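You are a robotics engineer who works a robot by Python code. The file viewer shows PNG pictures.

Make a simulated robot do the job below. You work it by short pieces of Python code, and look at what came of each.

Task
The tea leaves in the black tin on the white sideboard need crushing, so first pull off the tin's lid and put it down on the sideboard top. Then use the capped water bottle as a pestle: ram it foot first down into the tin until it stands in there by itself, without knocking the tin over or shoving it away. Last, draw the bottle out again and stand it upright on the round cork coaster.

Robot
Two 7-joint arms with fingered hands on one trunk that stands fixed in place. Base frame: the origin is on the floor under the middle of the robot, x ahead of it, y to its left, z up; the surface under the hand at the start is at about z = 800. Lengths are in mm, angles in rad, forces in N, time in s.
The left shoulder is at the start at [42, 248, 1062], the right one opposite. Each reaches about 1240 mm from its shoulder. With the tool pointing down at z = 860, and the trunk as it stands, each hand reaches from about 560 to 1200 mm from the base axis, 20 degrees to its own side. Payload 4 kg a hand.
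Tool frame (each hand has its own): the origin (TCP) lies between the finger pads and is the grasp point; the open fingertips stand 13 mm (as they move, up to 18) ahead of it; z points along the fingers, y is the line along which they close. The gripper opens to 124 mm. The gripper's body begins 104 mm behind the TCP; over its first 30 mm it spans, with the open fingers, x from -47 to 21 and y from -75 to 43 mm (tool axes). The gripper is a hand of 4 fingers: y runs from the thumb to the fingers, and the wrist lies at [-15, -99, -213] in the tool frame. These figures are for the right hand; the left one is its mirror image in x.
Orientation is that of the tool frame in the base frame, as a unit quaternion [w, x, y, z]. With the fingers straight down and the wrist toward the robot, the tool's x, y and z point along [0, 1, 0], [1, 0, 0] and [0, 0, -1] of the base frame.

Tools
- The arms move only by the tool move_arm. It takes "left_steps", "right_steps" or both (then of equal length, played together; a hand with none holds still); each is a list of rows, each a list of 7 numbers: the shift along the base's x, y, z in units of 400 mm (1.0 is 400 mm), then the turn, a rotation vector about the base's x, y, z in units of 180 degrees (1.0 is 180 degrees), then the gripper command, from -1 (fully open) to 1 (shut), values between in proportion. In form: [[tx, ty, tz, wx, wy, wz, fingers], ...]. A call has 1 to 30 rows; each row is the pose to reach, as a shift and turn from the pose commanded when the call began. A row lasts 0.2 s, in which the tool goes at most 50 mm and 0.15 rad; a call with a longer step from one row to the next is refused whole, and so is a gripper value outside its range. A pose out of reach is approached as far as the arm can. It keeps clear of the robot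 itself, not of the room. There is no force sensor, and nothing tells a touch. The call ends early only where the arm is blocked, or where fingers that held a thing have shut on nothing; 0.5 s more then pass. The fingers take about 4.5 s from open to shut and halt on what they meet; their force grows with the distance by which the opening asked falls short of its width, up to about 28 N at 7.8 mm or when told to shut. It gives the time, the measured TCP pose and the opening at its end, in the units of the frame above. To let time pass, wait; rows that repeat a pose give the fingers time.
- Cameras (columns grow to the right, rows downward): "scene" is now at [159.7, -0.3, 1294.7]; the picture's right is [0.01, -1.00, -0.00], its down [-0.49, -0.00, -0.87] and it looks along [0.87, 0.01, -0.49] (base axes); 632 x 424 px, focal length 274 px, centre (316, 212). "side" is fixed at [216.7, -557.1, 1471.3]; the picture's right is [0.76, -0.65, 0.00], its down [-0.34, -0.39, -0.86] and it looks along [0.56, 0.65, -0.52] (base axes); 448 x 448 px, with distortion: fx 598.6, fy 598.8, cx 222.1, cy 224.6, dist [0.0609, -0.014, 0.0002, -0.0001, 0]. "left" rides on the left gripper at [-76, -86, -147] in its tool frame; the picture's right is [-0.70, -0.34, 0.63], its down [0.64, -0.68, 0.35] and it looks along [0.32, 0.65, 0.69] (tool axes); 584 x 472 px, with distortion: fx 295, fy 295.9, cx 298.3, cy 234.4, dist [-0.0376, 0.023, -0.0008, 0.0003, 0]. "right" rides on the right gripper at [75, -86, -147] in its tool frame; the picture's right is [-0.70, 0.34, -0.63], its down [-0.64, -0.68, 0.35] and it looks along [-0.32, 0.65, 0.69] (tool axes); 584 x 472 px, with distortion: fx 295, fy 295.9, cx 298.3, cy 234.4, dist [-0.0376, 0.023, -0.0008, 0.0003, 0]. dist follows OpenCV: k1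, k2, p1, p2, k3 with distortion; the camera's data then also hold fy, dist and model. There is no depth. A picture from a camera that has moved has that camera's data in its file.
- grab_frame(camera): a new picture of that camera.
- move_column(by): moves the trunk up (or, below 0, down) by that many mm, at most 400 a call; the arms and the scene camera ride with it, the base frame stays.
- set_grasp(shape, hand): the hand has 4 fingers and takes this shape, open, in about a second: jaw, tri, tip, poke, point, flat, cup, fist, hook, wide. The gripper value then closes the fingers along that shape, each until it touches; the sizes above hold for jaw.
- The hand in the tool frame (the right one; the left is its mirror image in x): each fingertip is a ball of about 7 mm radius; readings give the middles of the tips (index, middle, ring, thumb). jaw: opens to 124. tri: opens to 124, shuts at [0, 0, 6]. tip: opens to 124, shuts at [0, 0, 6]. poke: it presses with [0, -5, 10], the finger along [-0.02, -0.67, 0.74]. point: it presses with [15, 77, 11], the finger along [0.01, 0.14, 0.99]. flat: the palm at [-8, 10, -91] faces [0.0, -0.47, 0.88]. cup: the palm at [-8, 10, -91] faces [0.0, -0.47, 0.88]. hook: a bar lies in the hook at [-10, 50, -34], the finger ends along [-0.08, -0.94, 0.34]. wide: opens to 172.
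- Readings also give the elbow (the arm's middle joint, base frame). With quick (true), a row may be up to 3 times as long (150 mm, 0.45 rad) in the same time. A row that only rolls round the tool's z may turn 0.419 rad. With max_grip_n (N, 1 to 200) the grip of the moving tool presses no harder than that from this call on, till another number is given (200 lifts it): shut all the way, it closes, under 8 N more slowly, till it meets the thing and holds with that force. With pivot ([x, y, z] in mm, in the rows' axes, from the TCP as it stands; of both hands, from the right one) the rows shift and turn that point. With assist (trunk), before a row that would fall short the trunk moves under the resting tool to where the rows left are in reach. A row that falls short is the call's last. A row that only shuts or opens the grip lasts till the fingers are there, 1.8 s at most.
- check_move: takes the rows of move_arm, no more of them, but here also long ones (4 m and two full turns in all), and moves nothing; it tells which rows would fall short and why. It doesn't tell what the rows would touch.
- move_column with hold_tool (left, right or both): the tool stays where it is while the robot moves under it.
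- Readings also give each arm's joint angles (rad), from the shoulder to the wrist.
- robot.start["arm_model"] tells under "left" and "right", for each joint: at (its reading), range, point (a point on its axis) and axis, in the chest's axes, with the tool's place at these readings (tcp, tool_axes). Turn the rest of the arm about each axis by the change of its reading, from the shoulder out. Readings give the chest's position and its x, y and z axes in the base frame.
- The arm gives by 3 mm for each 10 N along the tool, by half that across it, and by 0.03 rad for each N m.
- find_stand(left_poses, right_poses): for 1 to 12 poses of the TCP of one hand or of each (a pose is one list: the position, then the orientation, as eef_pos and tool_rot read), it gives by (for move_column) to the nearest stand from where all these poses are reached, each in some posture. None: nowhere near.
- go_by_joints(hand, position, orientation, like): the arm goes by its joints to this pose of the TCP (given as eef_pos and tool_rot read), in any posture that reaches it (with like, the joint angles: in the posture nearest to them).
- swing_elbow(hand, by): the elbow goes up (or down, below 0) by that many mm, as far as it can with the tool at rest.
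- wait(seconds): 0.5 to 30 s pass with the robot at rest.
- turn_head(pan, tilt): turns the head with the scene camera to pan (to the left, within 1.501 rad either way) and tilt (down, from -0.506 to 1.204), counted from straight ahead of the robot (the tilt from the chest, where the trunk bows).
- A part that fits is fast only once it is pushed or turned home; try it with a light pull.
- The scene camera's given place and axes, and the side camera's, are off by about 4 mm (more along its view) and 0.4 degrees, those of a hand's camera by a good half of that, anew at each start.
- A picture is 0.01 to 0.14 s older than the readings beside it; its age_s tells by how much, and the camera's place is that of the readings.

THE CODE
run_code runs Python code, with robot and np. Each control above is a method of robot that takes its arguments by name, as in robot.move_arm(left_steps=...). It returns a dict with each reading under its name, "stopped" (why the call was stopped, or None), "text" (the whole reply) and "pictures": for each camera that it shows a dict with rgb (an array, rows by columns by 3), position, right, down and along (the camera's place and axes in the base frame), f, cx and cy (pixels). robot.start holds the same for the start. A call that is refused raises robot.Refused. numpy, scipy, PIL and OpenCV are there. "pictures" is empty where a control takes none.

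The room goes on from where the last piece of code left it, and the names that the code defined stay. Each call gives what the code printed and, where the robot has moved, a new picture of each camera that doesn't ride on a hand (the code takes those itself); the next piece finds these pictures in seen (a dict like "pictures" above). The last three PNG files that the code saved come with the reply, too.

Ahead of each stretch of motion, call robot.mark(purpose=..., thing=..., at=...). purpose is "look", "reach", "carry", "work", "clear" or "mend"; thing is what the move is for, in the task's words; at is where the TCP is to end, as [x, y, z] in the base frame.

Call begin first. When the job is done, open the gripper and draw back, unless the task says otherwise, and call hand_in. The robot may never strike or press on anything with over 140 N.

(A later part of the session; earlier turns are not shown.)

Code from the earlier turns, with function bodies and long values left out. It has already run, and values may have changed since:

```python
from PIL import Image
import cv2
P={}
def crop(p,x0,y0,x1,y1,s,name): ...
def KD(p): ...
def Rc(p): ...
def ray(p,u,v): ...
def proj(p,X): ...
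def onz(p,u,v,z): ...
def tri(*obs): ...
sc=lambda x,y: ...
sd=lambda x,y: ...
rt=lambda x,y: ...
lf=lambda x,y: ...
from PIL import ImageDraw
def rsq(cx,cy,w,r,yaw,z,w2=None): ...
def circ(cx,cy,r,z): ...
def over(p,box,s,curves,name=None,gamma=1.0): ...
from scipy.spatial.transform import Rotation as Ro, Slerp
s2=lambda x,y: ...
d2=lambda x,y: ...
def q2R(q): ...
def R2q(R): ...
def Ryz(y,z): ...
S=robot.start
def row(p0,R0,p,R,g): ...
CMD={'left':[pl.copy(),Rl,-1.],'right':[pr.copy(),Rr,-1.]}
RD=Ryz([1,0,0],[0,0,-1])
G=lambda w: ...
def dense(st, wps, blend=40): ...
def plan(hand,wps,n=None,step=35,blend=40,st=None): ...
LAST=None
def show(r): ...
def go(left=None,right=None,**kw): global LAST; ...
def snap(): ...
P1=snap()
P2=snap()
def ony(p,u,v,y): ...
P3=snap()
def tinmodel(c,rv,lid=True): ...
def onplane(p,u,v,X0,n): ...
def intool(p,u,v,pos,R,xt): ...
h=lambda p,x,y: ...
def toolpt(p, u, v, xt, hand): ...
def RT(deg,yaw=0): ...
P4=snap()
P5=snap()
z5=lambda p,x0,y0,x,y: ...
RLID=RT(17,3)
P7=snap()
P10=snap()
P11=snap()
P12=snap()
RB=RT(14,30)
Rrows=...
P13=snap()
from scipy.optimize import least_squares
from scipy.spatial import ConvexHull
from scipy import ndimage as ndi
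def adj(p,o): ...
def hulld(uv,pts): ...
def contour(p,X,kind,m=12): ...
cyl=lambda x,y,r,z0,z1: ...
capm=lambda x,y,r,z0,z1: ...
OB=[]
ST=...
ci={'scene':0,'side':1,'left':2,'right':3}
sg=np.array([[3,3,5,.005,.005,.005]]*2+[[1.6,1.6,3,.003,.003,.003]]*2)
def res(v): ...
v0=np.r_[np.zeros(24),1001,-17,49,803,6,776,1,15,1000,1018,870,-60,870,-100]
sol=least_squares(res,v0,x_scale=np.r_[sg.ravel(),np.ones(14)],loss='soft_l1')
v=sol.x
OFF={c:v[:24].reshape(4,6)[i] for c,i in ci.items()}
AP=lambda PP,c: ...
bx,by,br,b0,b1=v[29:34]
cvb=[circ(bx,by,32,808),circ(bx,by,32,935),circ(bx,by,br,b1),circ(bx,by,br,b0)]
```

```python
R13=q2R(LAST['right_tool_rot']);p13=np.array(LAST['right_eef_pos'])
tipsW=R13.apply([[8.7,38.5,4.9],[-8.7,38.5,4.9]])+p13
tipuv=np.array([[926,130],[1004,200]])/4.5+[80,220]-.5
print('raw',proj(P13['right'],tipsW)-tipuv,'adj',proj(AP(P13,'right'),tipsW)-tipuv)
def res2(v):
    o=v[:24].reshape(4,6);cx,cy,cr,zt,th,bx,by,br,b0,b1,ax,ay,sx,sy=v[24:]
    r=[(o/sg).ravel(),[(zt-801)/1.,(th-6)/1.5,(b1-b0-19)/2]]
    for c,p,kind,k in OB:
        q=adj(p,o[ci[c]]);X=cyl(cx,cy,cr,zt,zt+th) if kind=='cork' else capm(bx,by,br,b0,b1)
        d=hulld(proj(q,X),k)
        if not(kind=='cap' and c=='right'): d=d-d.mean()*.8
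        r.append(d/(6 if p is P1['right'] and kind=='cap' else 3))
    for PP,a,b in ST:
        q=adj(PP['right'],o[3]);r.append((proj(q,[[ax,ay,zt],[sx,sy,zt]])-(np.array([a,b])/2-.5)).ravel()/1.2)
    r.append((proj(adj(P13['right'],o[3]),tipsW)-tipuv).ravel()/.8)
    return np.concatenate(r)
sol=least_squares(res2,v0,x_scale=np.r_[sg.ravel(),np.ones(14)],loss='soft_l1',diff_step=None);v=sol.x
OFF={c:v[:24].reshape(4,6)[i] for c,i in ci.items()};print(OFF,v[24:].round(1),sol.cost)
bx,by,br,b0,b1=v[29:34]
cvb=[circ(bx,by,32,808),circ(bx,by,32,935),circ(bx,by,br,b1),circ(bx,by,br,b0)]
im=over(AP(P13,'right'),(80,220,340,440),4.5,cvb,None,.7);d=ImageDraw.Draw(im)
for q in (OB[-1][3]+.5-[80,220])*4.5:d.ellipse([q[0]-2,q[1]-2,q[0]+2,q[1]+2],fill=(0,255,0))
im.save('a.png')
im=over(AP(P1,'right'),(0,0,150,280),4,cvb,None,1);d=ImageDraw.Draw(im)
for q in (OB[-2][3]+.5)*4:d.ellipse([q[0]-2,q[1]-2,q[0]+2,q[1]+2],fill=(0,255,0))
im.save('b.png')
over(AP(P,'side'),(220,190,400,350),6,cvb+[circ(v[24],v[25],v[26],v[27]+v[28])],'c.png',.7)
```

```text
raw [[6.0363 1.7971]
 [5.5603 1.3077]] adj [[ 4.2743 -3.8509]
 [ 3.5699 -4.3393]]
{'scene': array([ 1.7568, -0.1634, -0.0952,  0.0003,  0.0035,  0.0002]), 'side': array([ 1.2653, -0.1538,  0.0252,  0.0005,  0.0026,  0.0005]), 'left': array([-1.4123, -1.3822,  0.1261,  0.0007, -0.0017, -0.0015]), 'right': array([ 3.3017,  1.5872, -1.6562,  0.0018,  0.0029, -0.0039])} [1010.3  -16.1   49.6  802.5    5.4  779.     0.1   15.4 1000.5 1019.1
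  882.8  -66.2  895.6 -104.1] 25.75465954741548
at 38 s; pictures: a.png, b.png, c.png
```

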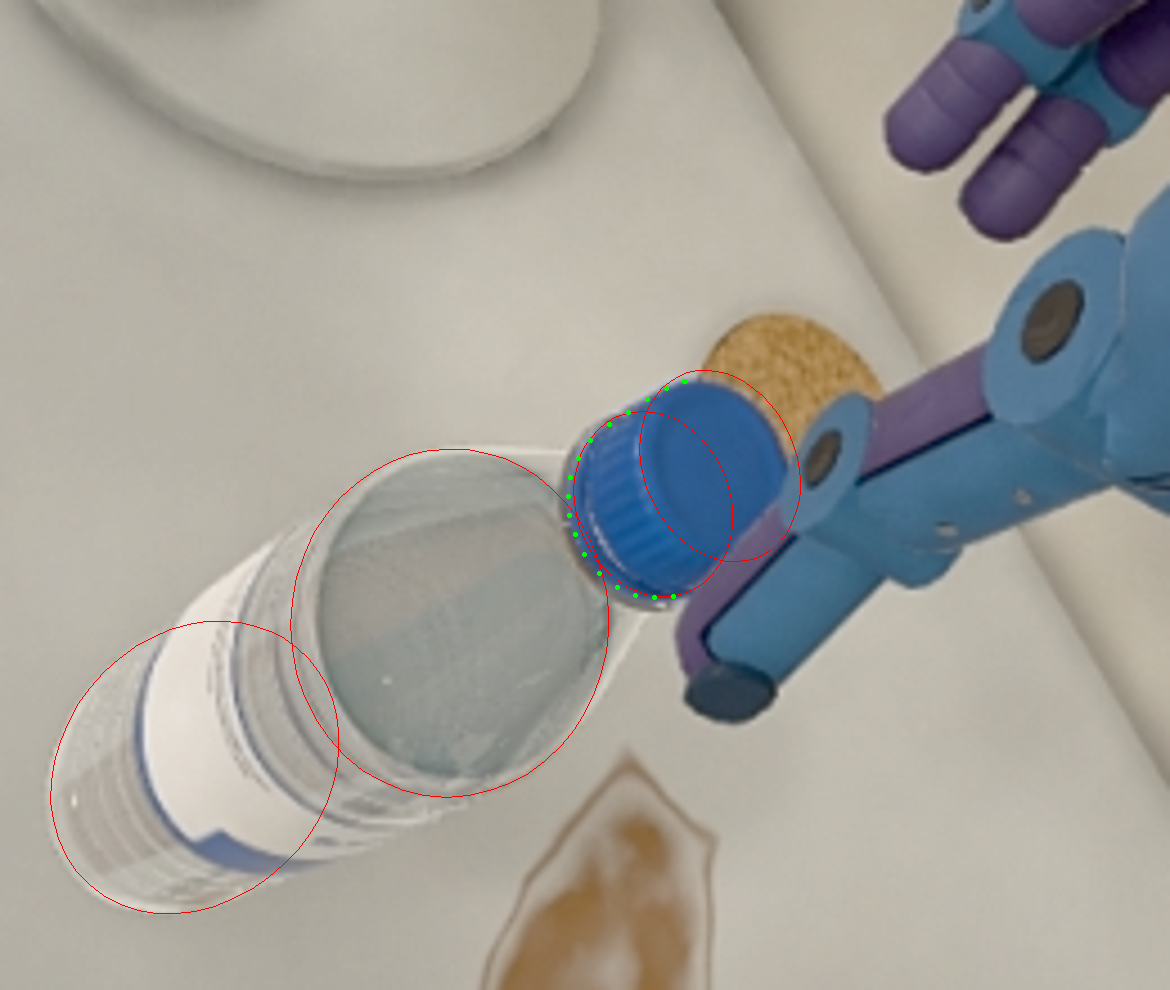

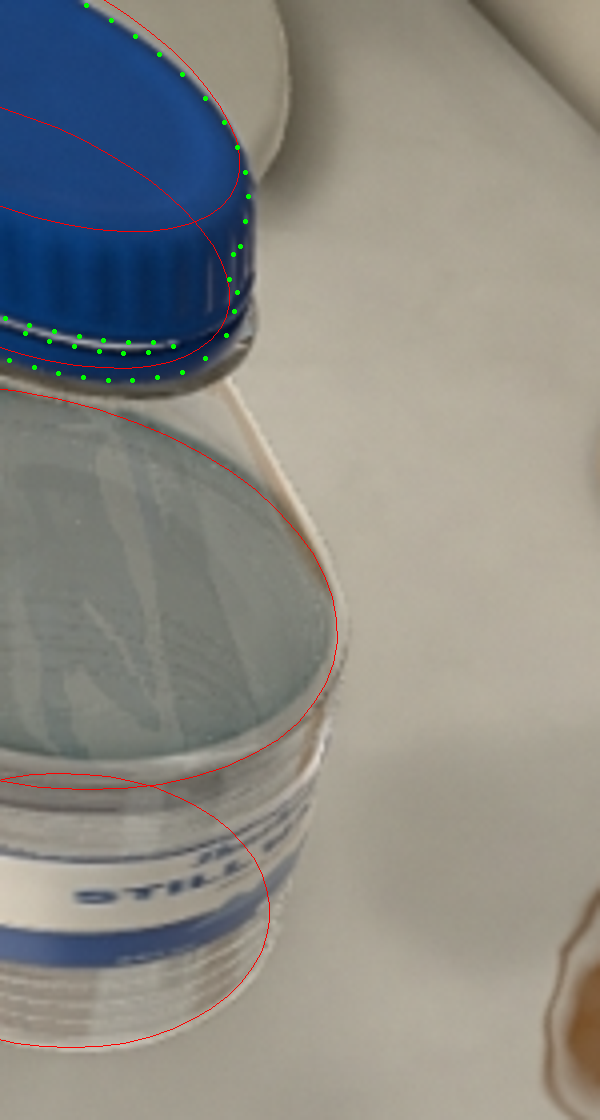

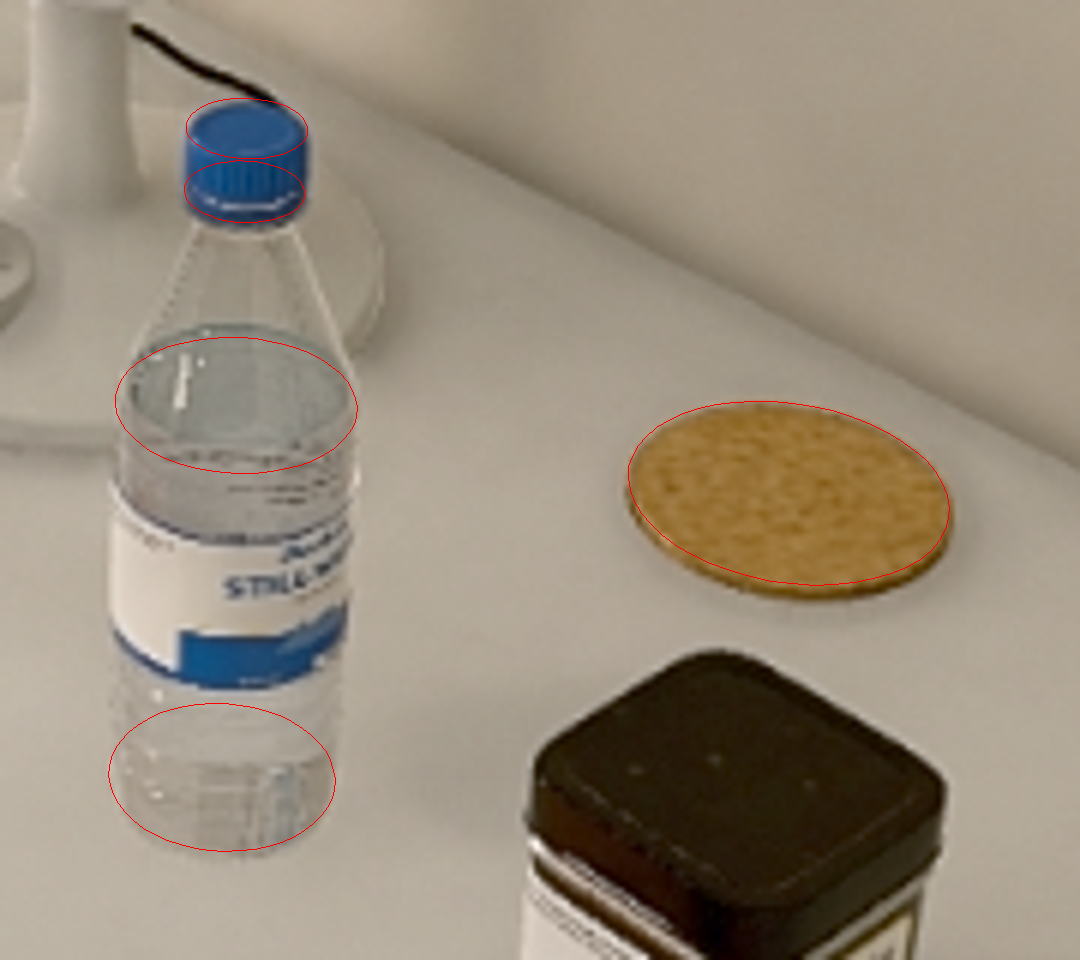

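```python
RB=RT(20,30)
robot.mark(purpose='reach',thing="water bottle",at=[776,-2,1003.5])
Rrows=plan('right',[([776,-3.2,1030],RT(19,30),G(56)),([776,-3.2,1002.6],RB,G(50))],n=7,blend=12)
r=go(right=Rrows)
P14=snap()
over(AP(P14,'right'),(100,180,380,420),4,cvb,'a.png',.7)
r=go(right=[[0,0,0,0,0,0,1.]])
P15=snap()
over(AP(P15,'right'),(100,180,380,420),4,cvb,'b.png',.7)
over(AP(P15,'scene'),(280,130,370,260),8,cvb,'c.png',.7)
```

```text
t 39.4 stopped None
left [772.6, -166.9, 848.5] cmd [ 773.  -167.5  847. ] roterr [ 0.002  0.004 -0.003] w 85.3 
  tips [[-8.7, 47.0, 3.7], [9.0, 48.4, 4.8], [26.3, 49.0, -0.1], [1.5, -41.8, 7.9]] 
  q [1.738, 0.353, -1.868, 1.941, -0.047, -0.909, 0.351] elbow [542.6, 395.7, 1058.6]
right [775.7, -2.8, 1004.0] cmd [ 776.    -3.2 1002.6] roterr [-0.002 -0.002  0.   ] w 50.0 
  tips [[9.1, 31.5, 4.9], [-8.9, 32.3, 5.1], [-24.2, -10.4, -66.1], [0.1, -33.0, 6.8]] 
  q [1.478, 0.579, -1.031, 1.957, -2.295, 1.269, -2.414] elbow [486.5, -508.8, 970.8]
t 40.9 stopped None
left [772.6, -166.7, 848.9] cmd [ 773.  -167.5  847. ] roterr [ 0.002  0.004 -0.003] w 85.4 
  tips [[-8.2, 49.3, 4.7], [9.0, 48.9, 3.7], [25.0, 49.2, -0.5], [-0.1, -43.2, 6.5]] 
  q [1.74, 0.353, -1.869, 1.941, -0.044, -0.909, 0.349] elbow [542.6, 395.7, 1058.6]
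right [775.7, -2.7, 1003.9] cmd [ 776.    -3.2 1002.6] roterr [-0.003 -0.004  0.002] w 31.5 
  tips [[8.8, 23.9, 4.9], [-8.4, 23.8, 5.6], [-24.3, -9.3, -74.2], [0.7, -17.5, 8.2]] 
  q [1.477, 0.581, -1.031, 1.958, -2.299, 1.265, -2.414] elbow [484.4, -509.2, 970.6]
at 41 s; pictures: scene, side, a.png, b.png, c.png
```

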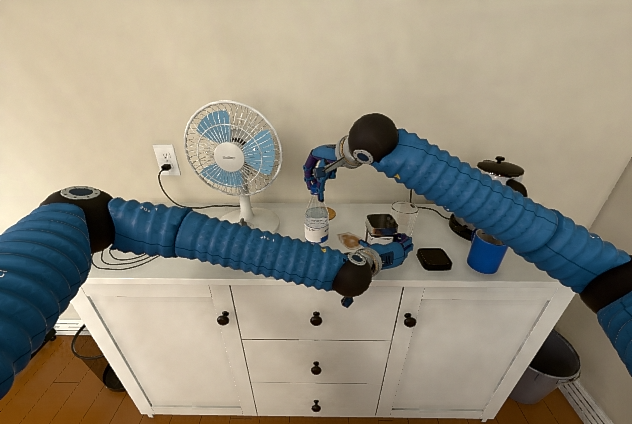

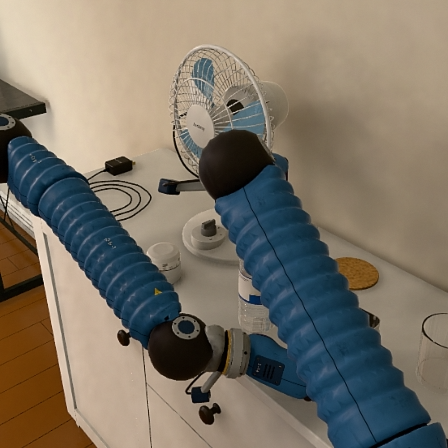

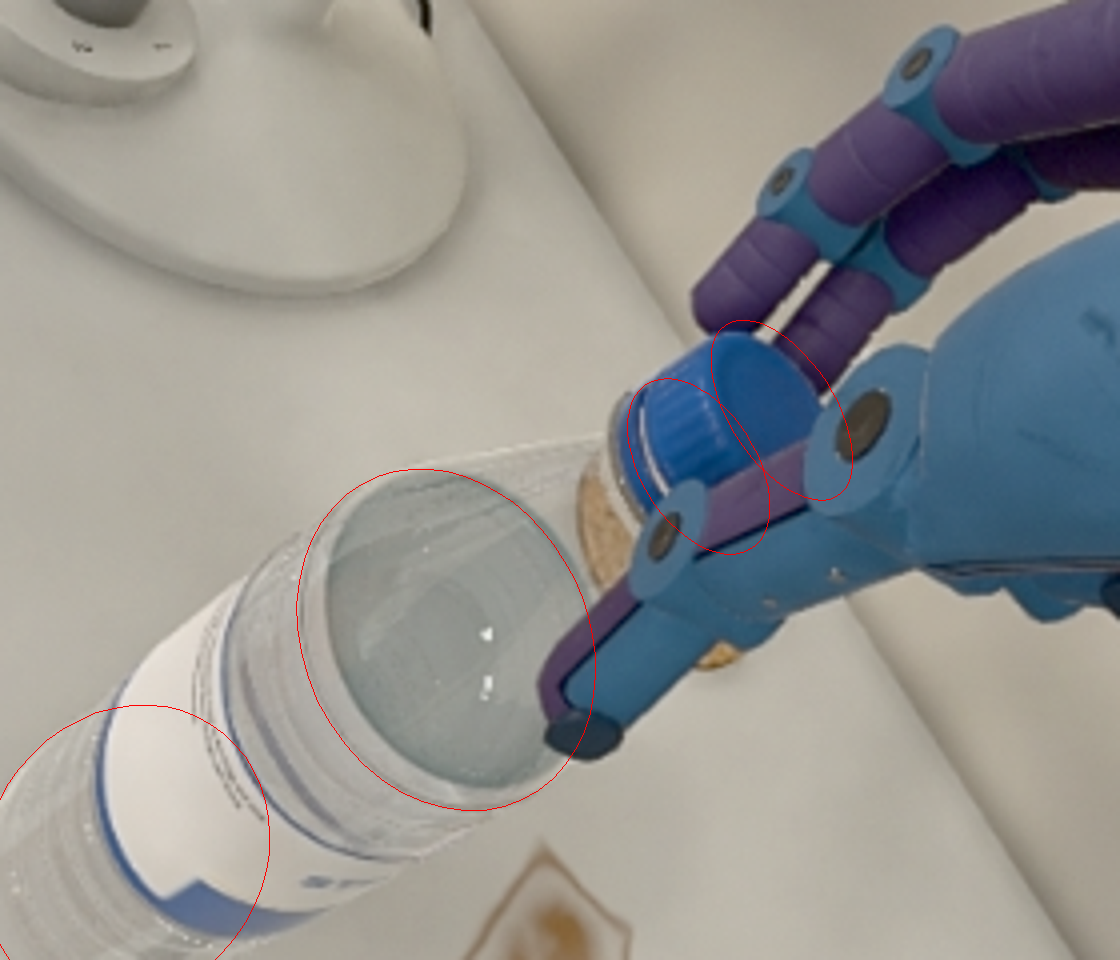

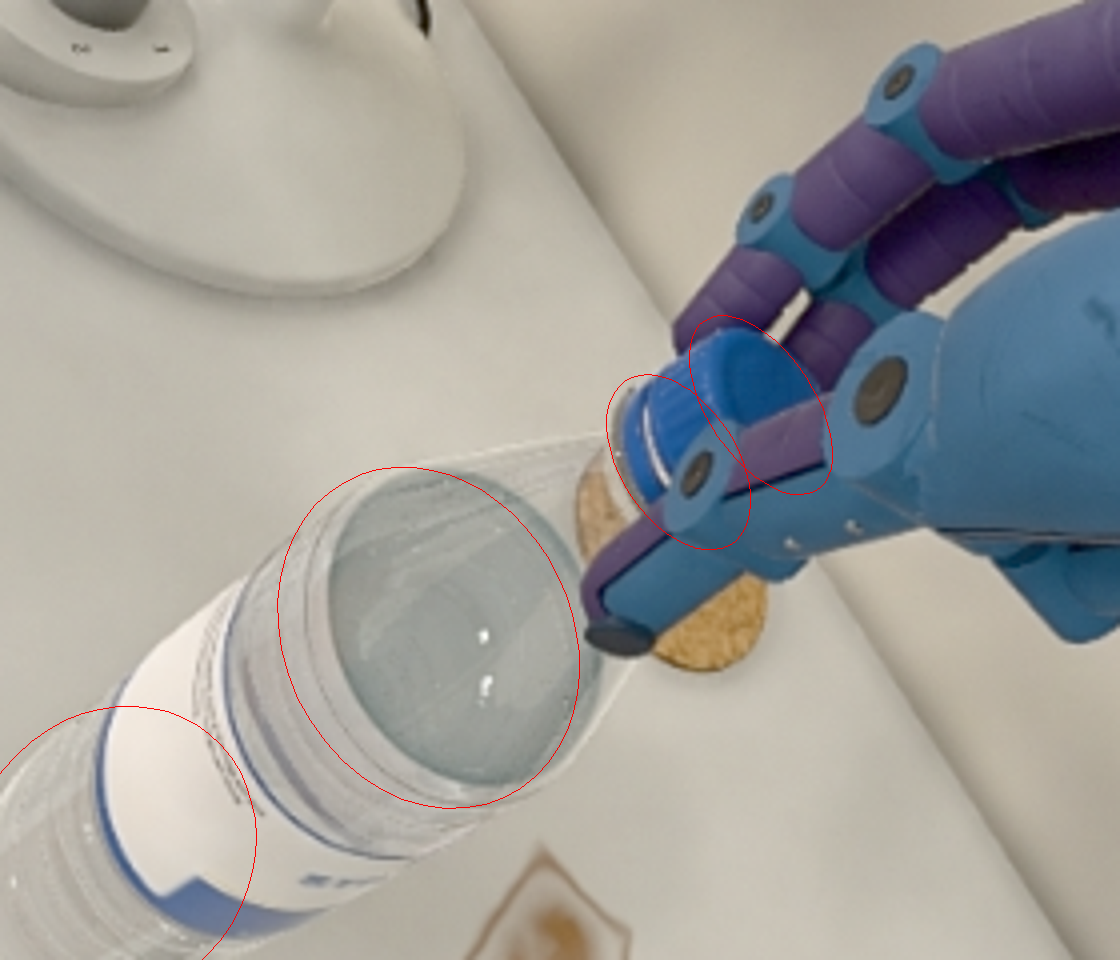

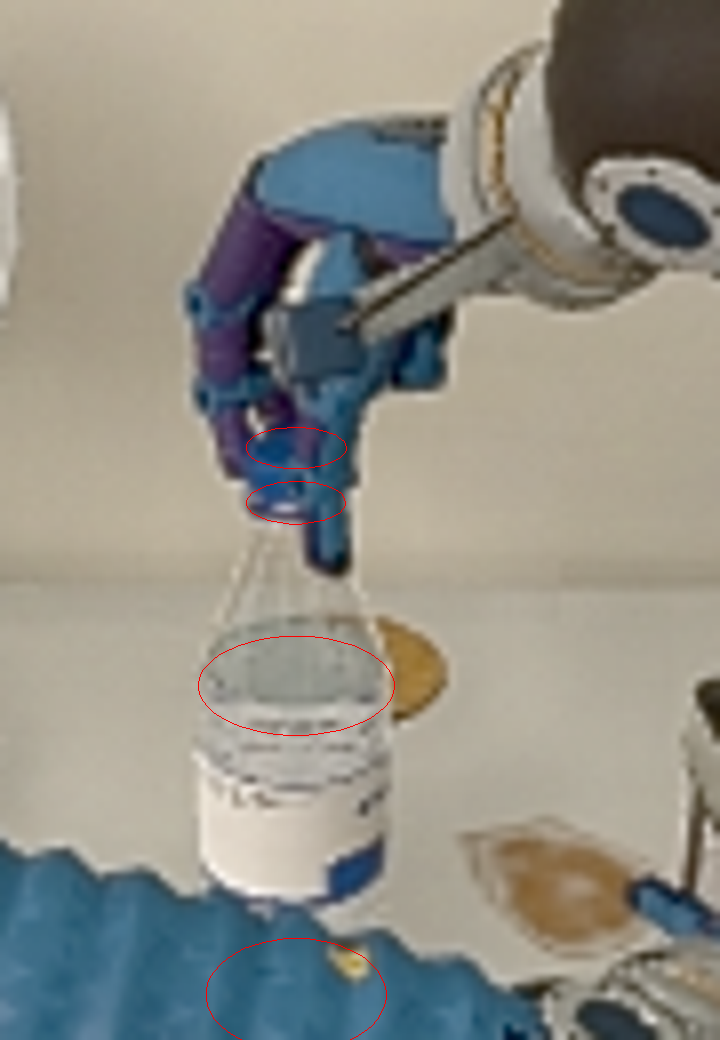

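```python
robot.mark(purpose='carry',thing="water bottle",at=[781,-171,1135])
r=go(right=[[0,0,z/400,0,0,0,1.] for z in (3,9,17,23,25)])
P16=snap()
over(P15['right'],(40,180,380,460),3.5,[],'a.png',.7)
over(P16['right'],(40,180,380,460),3.5,[],'b.png',.7)
```

```text
t 42.2 stopped None
left [772.7, -166.7, 848.9] cmd [ 773.  -167.5  847. ] roterr [ 0.002  0.005 -0.003] w 85.4 
  tips [[-8.2, 49.3, 4.7], [9.0, 48.9, 3.7], [25.0, 49.2, -0.5], [-0.1, -43.2, 6.5]] 
  q [1.74, 0.353, -1.869, 1.941, -0.044, -0.909, 0.349] elbow [542.6, 395.7, 1058.6]
right [775.9, -2.4, 1028.2] cmd [ 776.    -3.2 1027.6] roterr [-0.004 -0.001  0.   ] w 26.6 
  tips [[8.8, 23.9, 4.9], [-10.2, 24.6, 6.4], [-25.7, -6.4, -79.8], [-0.2, -16.6, 8.5]] 
  q [1.513, 0.572, -1.021, 1.944, -2.264, 1.29, -2.421] elbow [490.6, -502.5, 984.9]
at 42 s; pictures: scene, side, a.png, b.png
```

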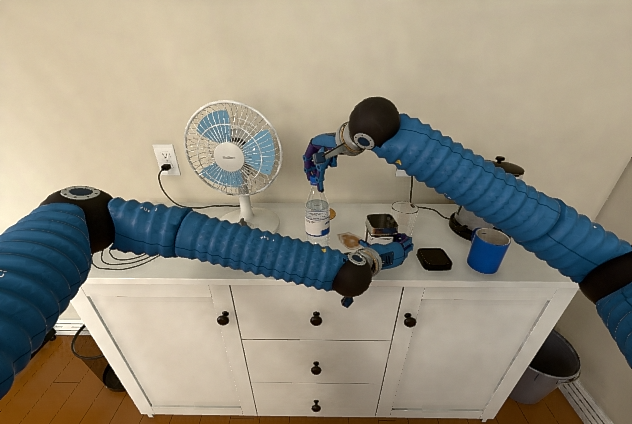

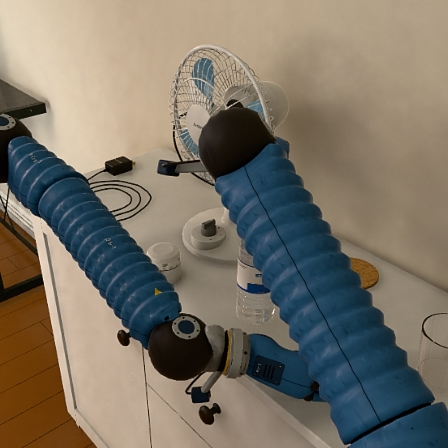

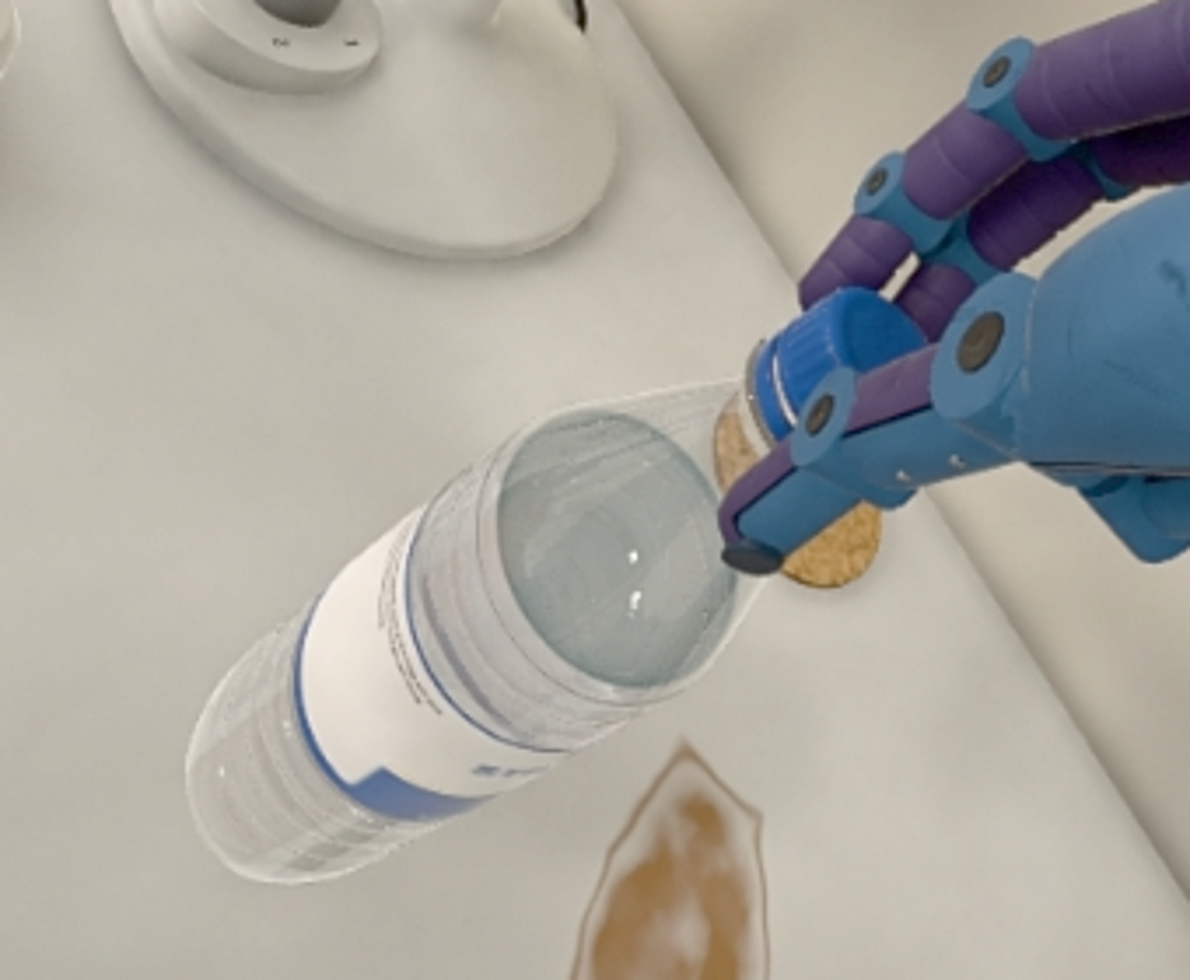

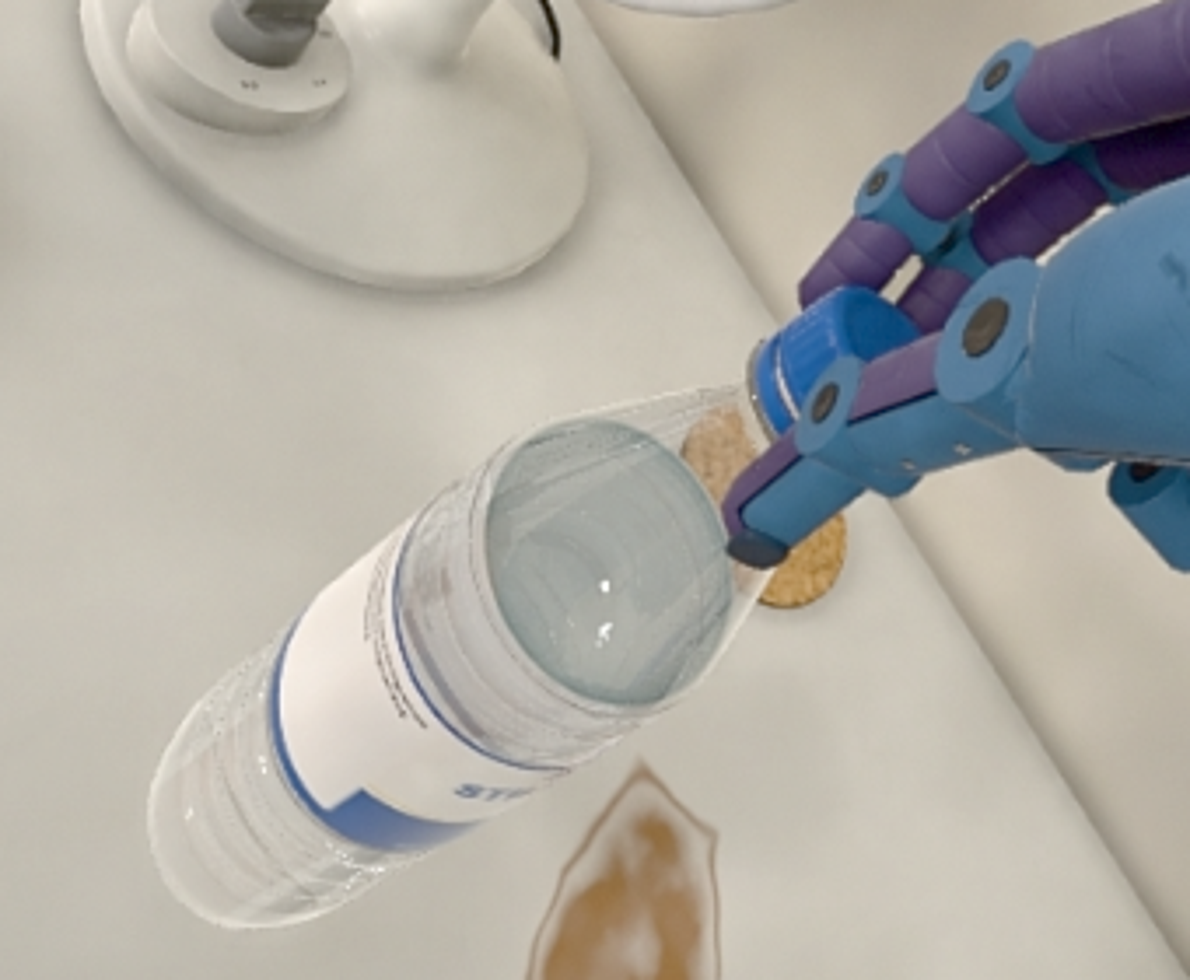

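```python
# right camera in the tool frame (nominal mount + fitted offset)
def mount(hand):
    s=1 if hand=='right' else -1
    ps=[];Ms=[]
    return None
HIST=[(P,S['right_eef_pos'],RD),(P1,[779.2,-164.8,986.1],RD),(P4,[789.1,-166.1,953.8],RT(20)),(P5,[780.4,-167.1,906.8],RT(6)),(P7,[778.9,-169,896.8],RLID),(P10,[774.6,-168.8,966],RLID),(P11,[750.5,-323.1,818.6],RT(-1.5)),(P13,[776.2,1.6,1063],RT(14,30)),(P14,[775.7,-2.8,1004],RB),(P15,[775.7,-2.7,1003.9],RB),(P16,[775.9,-2.4,1028.2],RB)]
cp=np.array([R.inv().apply(PP['right']['position']-np.array(p_)) for PP,p_,R in HIST]);print(cp.round(1))
cM=np.mean([R.inv().apply(Rc(PP['right'])) for PP,p_,R in HIST],0)
CT=dict(P['right']);CT['position']=cp.mean(0);CT['right'],CT['down'],CT['along']=cM
CT=adj(CT,OFF['right'])
def rcam(PP,pos,R):
    q=dict(PP['right']);q['position']=R.apply(CT['position'])+pos
    for k in ('right','down','along'):q[k]=R.apply(CT[k])
    return q
def bottle(piv,tilt,prof=((32,-200),(32,-73),(15.3,10),(15.3,-9))):
    # tilt: foot offset per unit length (x,y)
    R=Ro.from_rotvec([tilt[1],-tilt[0],0]);return [R.apply(circ(0,0,r_,z_))+piv for r_,z_ in prof]
f15=np.array([(186,765),(195,720),(225,672),(195,830),(225,865),(285,883),(340,876),(390,850)])/3.5+[40,180]-.5
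f16=np.array([(148,815),(158,765),(195,705),(158,872),(190,910),(250,928),(310,917),(360,888)])/3.5+[40,180]-.5
PIV=np.array([3.5,2.2,4.5])
for PP,f,pos,nm in [(P15,f15,np.array([775.7,-2.7,1003.9]),'a.png'),(P16,f16,np.array([775.9,-2.4,1028.2]),'b.png')]:
    cam=rcam(PP,pos,RB)
    s=least_squares(lambda t:hulld(proj(cam,np.vstack(bottle(pos+PIV,t)[:2])),f),[0.001,0.001],x_scale=.01)
    print(s.x,np.degrees(s.x),s.fun.round(1))
    over(cam,(40,180,380,460),3.5,bottle(pos+PIV,s.x),nm,.7)
over(AP(P16,'side'),(200,220,320,350),8,bottle(pos+PIV,s.x),'c.png',.7)
```

```text
[[  76.2  -87.2 -145.6]
 [  75.2  -86.7 -147.7]
 [  75.8  -87.9 -147.1]
 [  75.5  -87.7 -147.2]
 [  76.7  -87.1 -146.5]
 [  76.2  -86.5 -146.5]
 [  76.3  -87.2 -146.8]
 [  78.2  -88.  -146.7]
 [  78.3  -86.8 -145.1]
 [  75.2  -87.  -146.8]
 [  76.1  -86.5 -148. ]]
[-0.0064 -0.0013] [-0.3659 -0.0744] [-0.6 -0.3 -0.5  0.9  0.7 -0.8 -0.3 -0.3]
[-0.057  -0.0193] [-3.2649 -1.106 ] [-0.2 -0.9 -1.2  0.9  0.9 -0.4 -0.8 -1.1]
at 42 s; pictures: a.png, b.png, c.png
```

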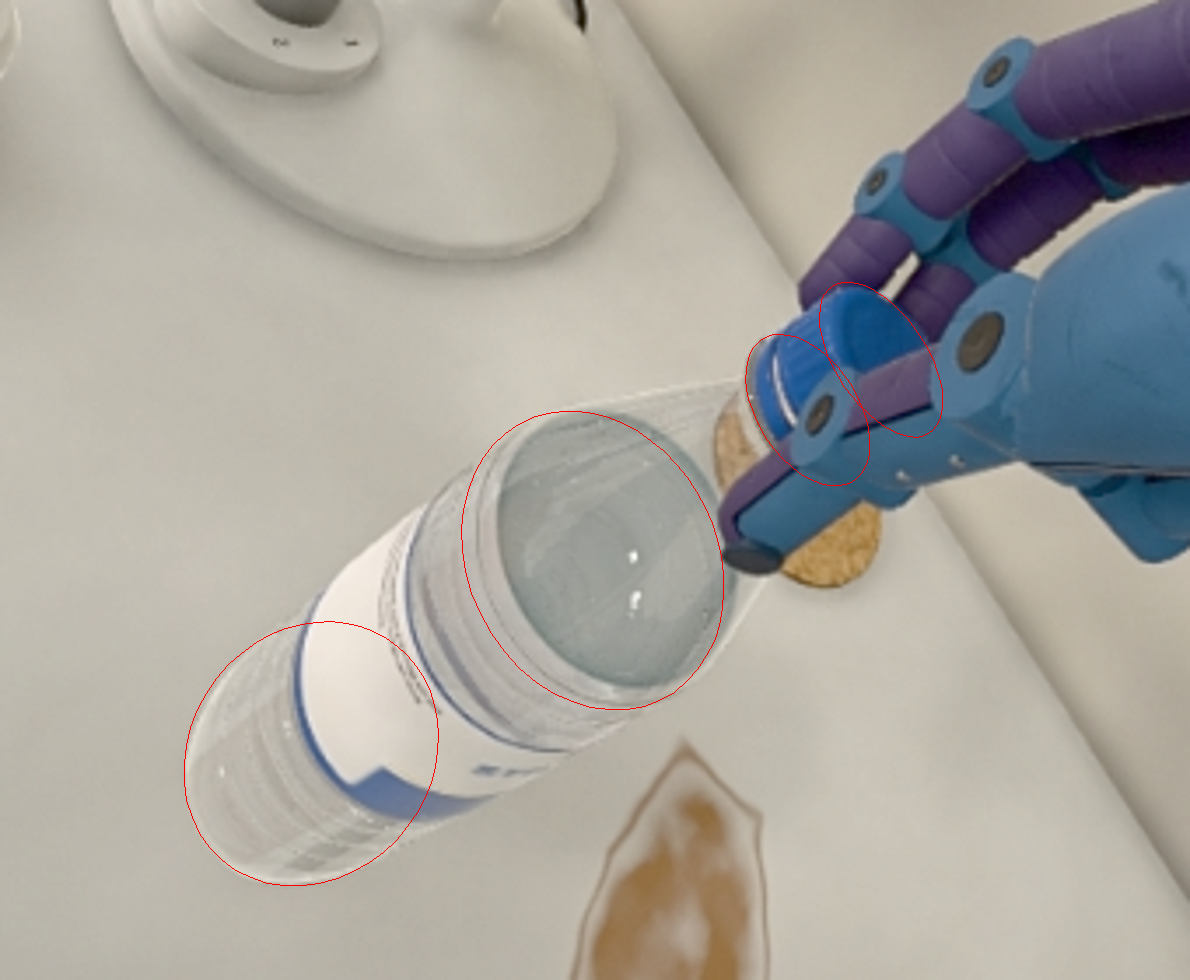

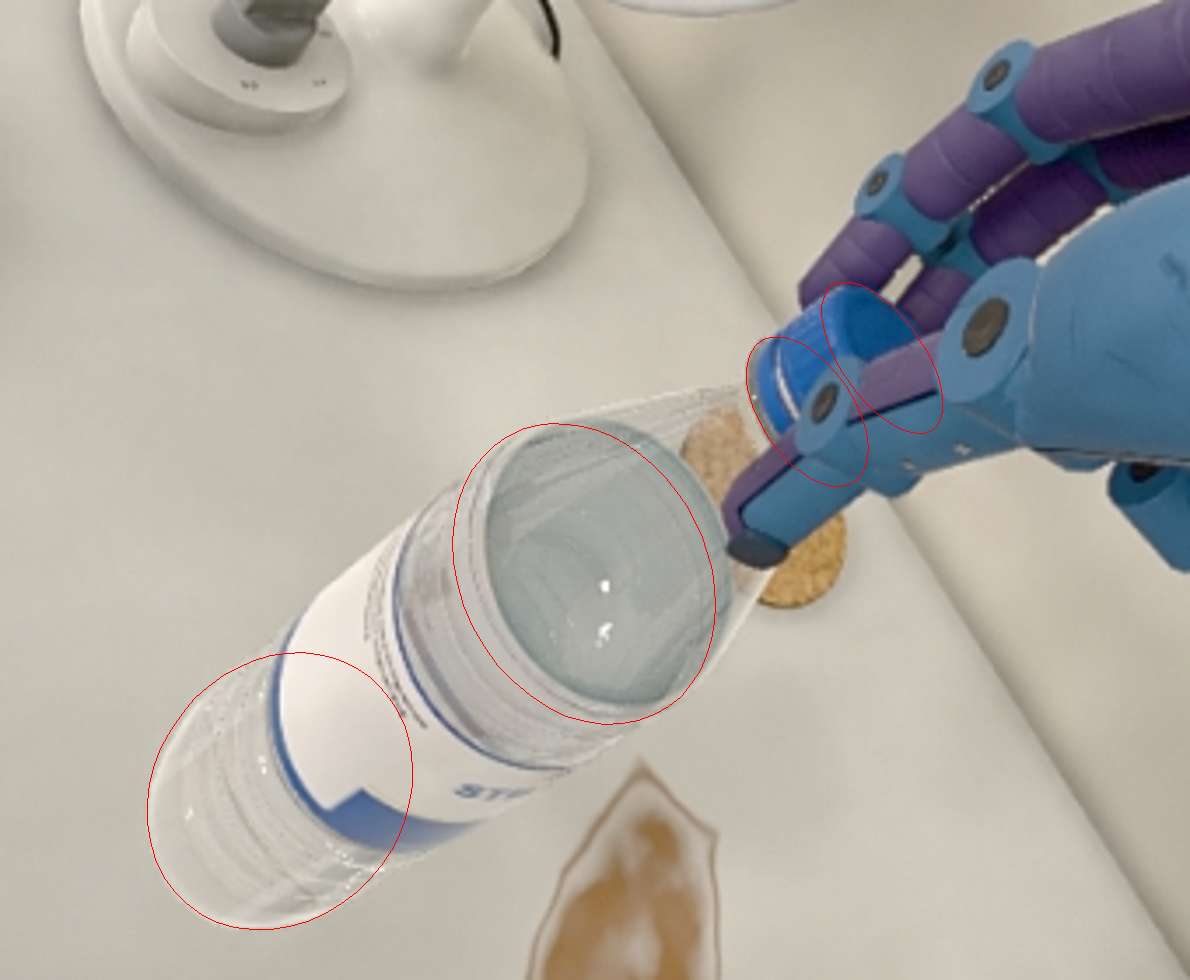

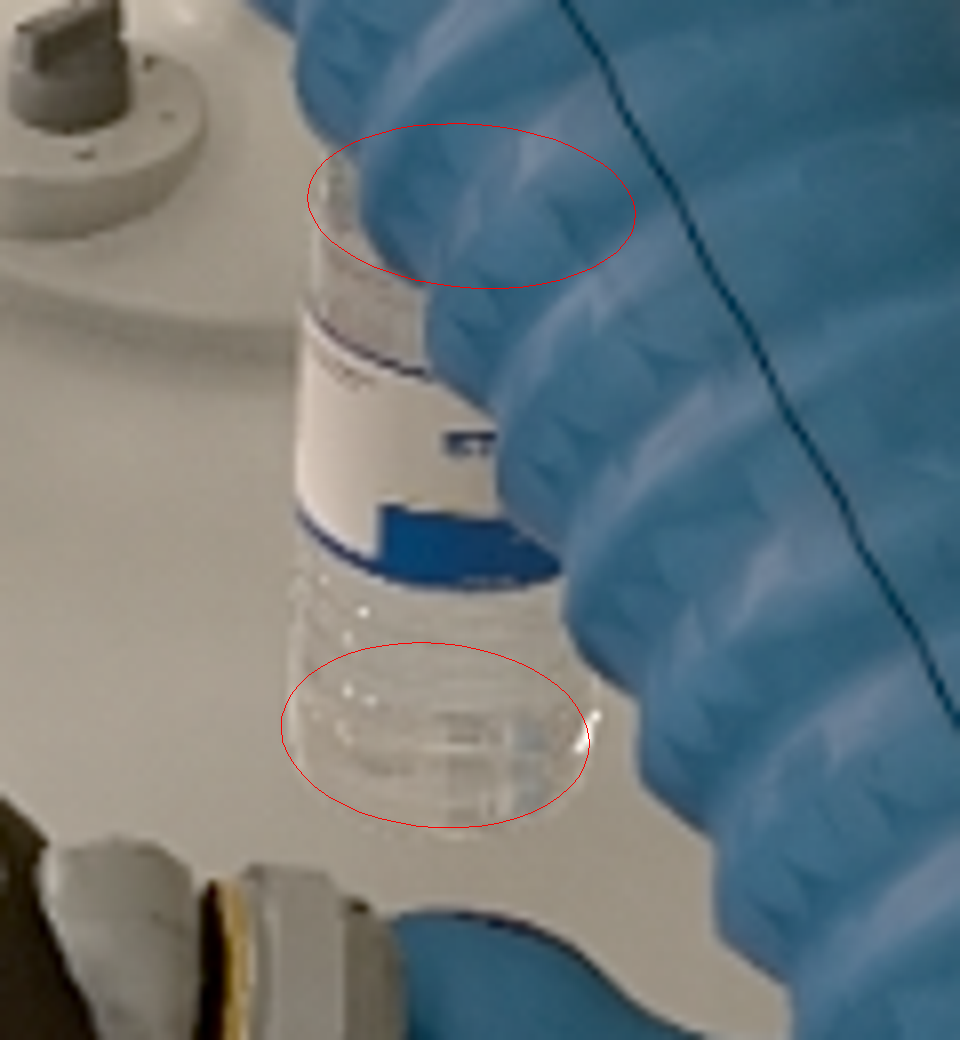

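```python
RB2=Ro.from_rotvec([0.018,-0.052,0])*RB
Rrows=plan('right',[([777,-12,1146],RB2,1.),([781.5,-160,1148],RB2,1.),([781.5,-172.5,1124],RB2,1.)],n=16,blend=[60,30])
print((np.array(Rrows)[:,:3]*400+CMD['right'][0]).round())
t=robot.check_move(right_steps=Rrows)['text'];print(t)
assert 'every row' in t
r=go(right=Rrows)
P17=snap()
pos=np.array(r['right_eef_pos']);cam=rcam(P17,pos,RB2)
tinc=[rsq(785,-169.5,72,14,0.05,912)]
over(cam,(40,180,380,472),3.5,bottle(pos+PIV,[0,0])+tinc,'a.png',.7)
over(AP(P17,'left'),(60,280,330,472),4.5,bottle(pos+PIV,[0,0])+tinc,'b.png',.7)
over(AP(P17,'scene'),(340,110,440,260),7,bottle(pos+PIV,[0,0])+tinc,'c.png',.7)
```

```text
[[ 776.   -4. 1034.]
 [ 776.   -5. 1047.]
 [ 776.   -6. 1066.]
 [ 776.   -7. 1085.]
 [ 777.  -10. 1104.]
 [ 777.  -18. 1122.]
 [ 778.  -31. 1136.]
 [ 778.  -49. 1144.]
 [ 779.  -68. 1147.]
 [ 779.  -87. 1147.]
 [ 780. -106. 1147.]
 [ 780. -126. 1148.]
 [ 781. -145. 1147.]
 [ 781. -163. 1140.]
 [ 782. -170. 1130.]
 [ 782. -172. 1124.]]
every row is in reach
right fingertips at the last pose, as now bent (base frame): [[797.0, -152.0, 1129.0], [807.0, -168.0, 1128.0], [761.0, -211.0, 1196.0], [770.0, -178.0, 1110.0]]
t 45.9 stopped None
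left [772.6, -167.0, 848.6] cmd [ 773.  -167.5  847. ] roterr [-0.     0.005 -0.003] w 85.5 
  tips [[-8.2, 49.3, 4.7], [9.0, 48.9, 3.7], [25.8, 48.4, -0.6], [-0.5, -42.1, 7.4]] 
  q [1.74, 0.354, -1.868, 1.943, -0.045, -0.909, 0.351] elbow [540.9, 394.5, 1059.9]
right [782.2, -173.1, 1125.6] cmd [ 781.5 -172.5 1124. ] roterr [-0.002 -0.003  0.004] w 27.5 
  tips [[8.8, 23.9, 4.9], [-10.2, 24.6, 6.4], [-25.7, -6.4, -79.8], [-0.2, -16.6, 8.5]] 
  q [1.543, 0.81, -0.848, 1.934, -2.012, 1.244, -2.653] elbow [417.1, -605.2, 1018.6]
at 46 s; pictures: scene, side, a.png, b.png, c.png
```

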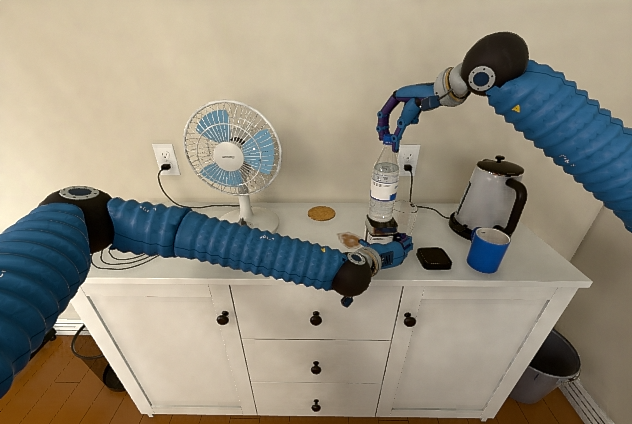

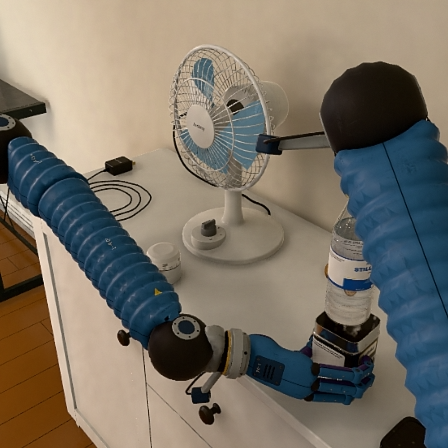

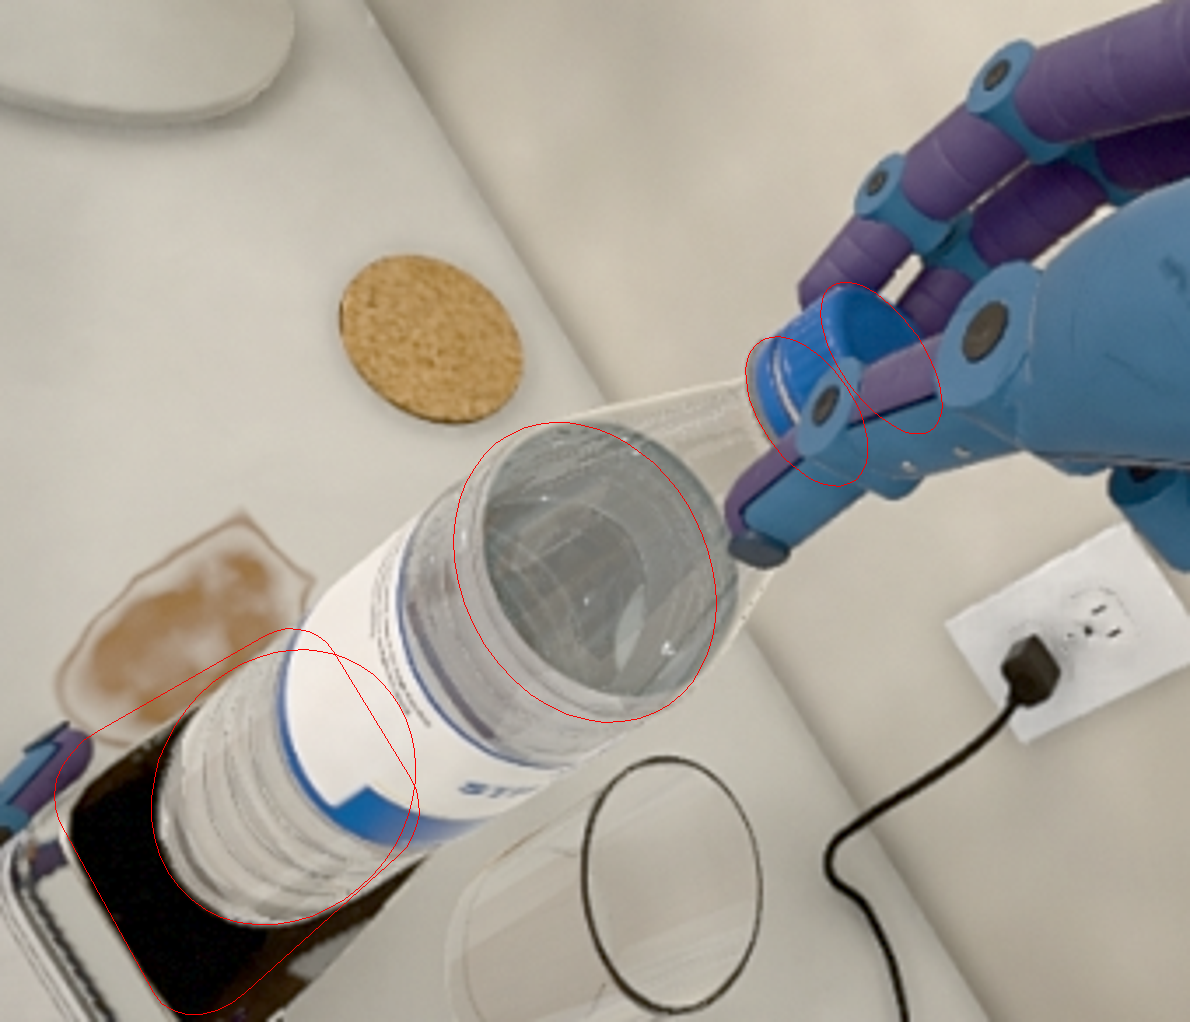

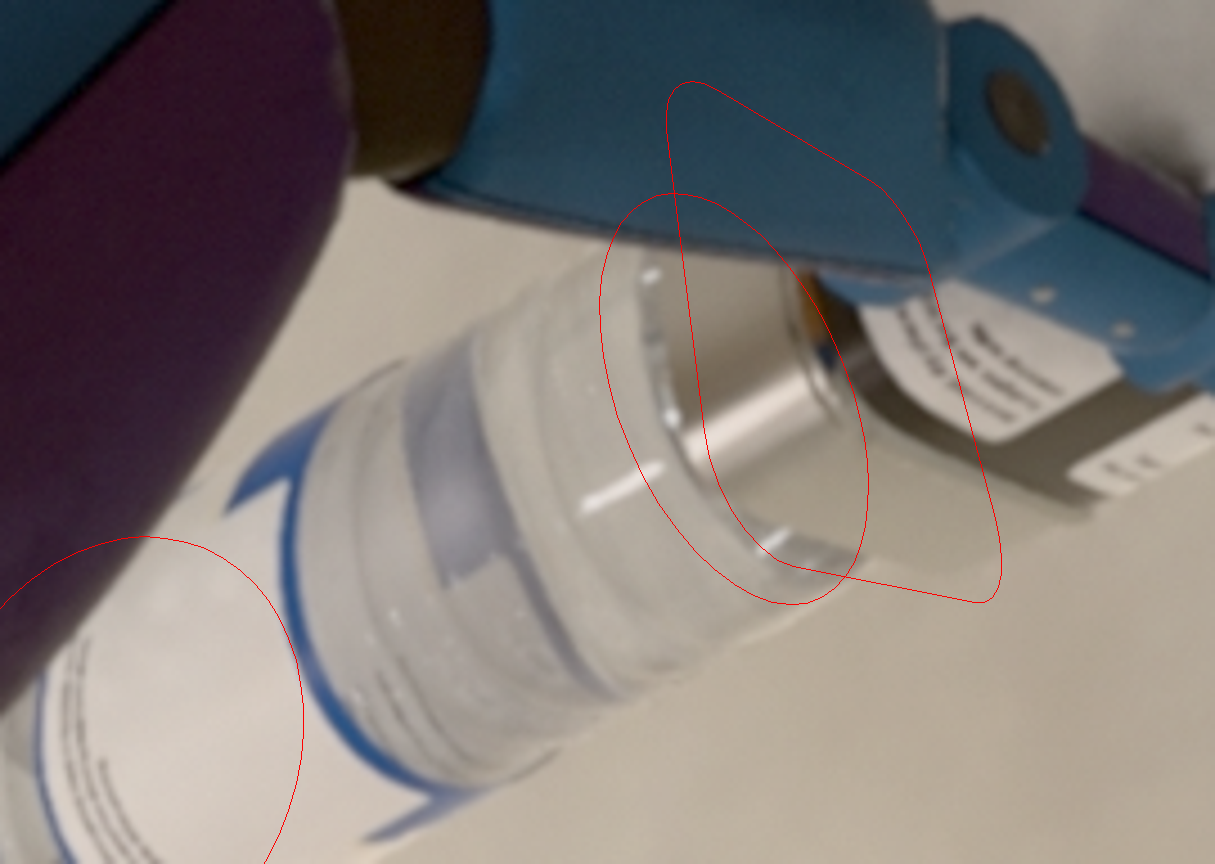

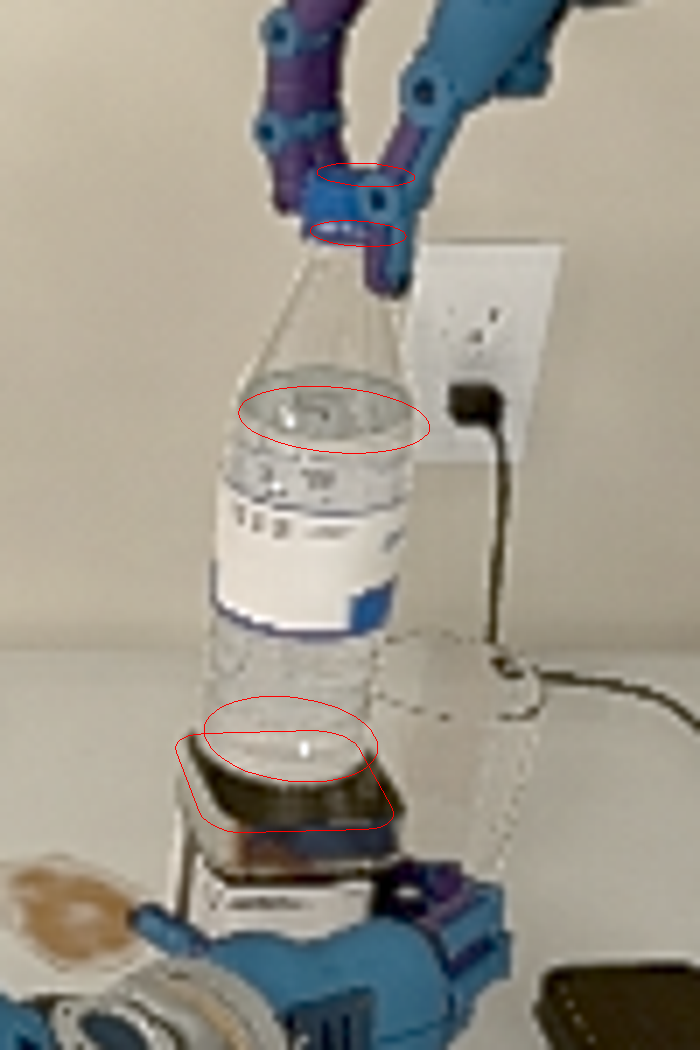

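```python
CO=v[24:29].copy();STA=np.array([[v[34],v[35],v[27]],[v[36],v[37],v[27]]])
ref=[circ(CO[0],CO[1],CO[2],CO[3]+CO[4]),STA[:1],STA[1:]]
print(np.round(Ro.from_matrix(Rc(AP(P17,'right')).T@Rc(cam)).as_rotvec(),4),AP(P17,'right')['position']-cam['position'])
over(cam,(20,240,220,472),5,ref,'a.png',.6)
over(AP(P17,'side'),(295,200,405,380),6,bottle(pos+PIV,[0,0])+tinc,'b.png',.6)
W=Image.new('RGB',(1400,770))
W.paste(over(AP(P12,'side'),(300,270,400,380),7,[],None,.6),(0,0));W.paste(over(AP(P17,'side'),(300,270,400,380),7,[],None,.6),(700,0));W.save('c.png')
```

```text
[-0.0013 -0.0033  0.0006] [-1.5401  1.7128  0.6262]
at 46 s; pictures: a.png, b.png, c.png
```

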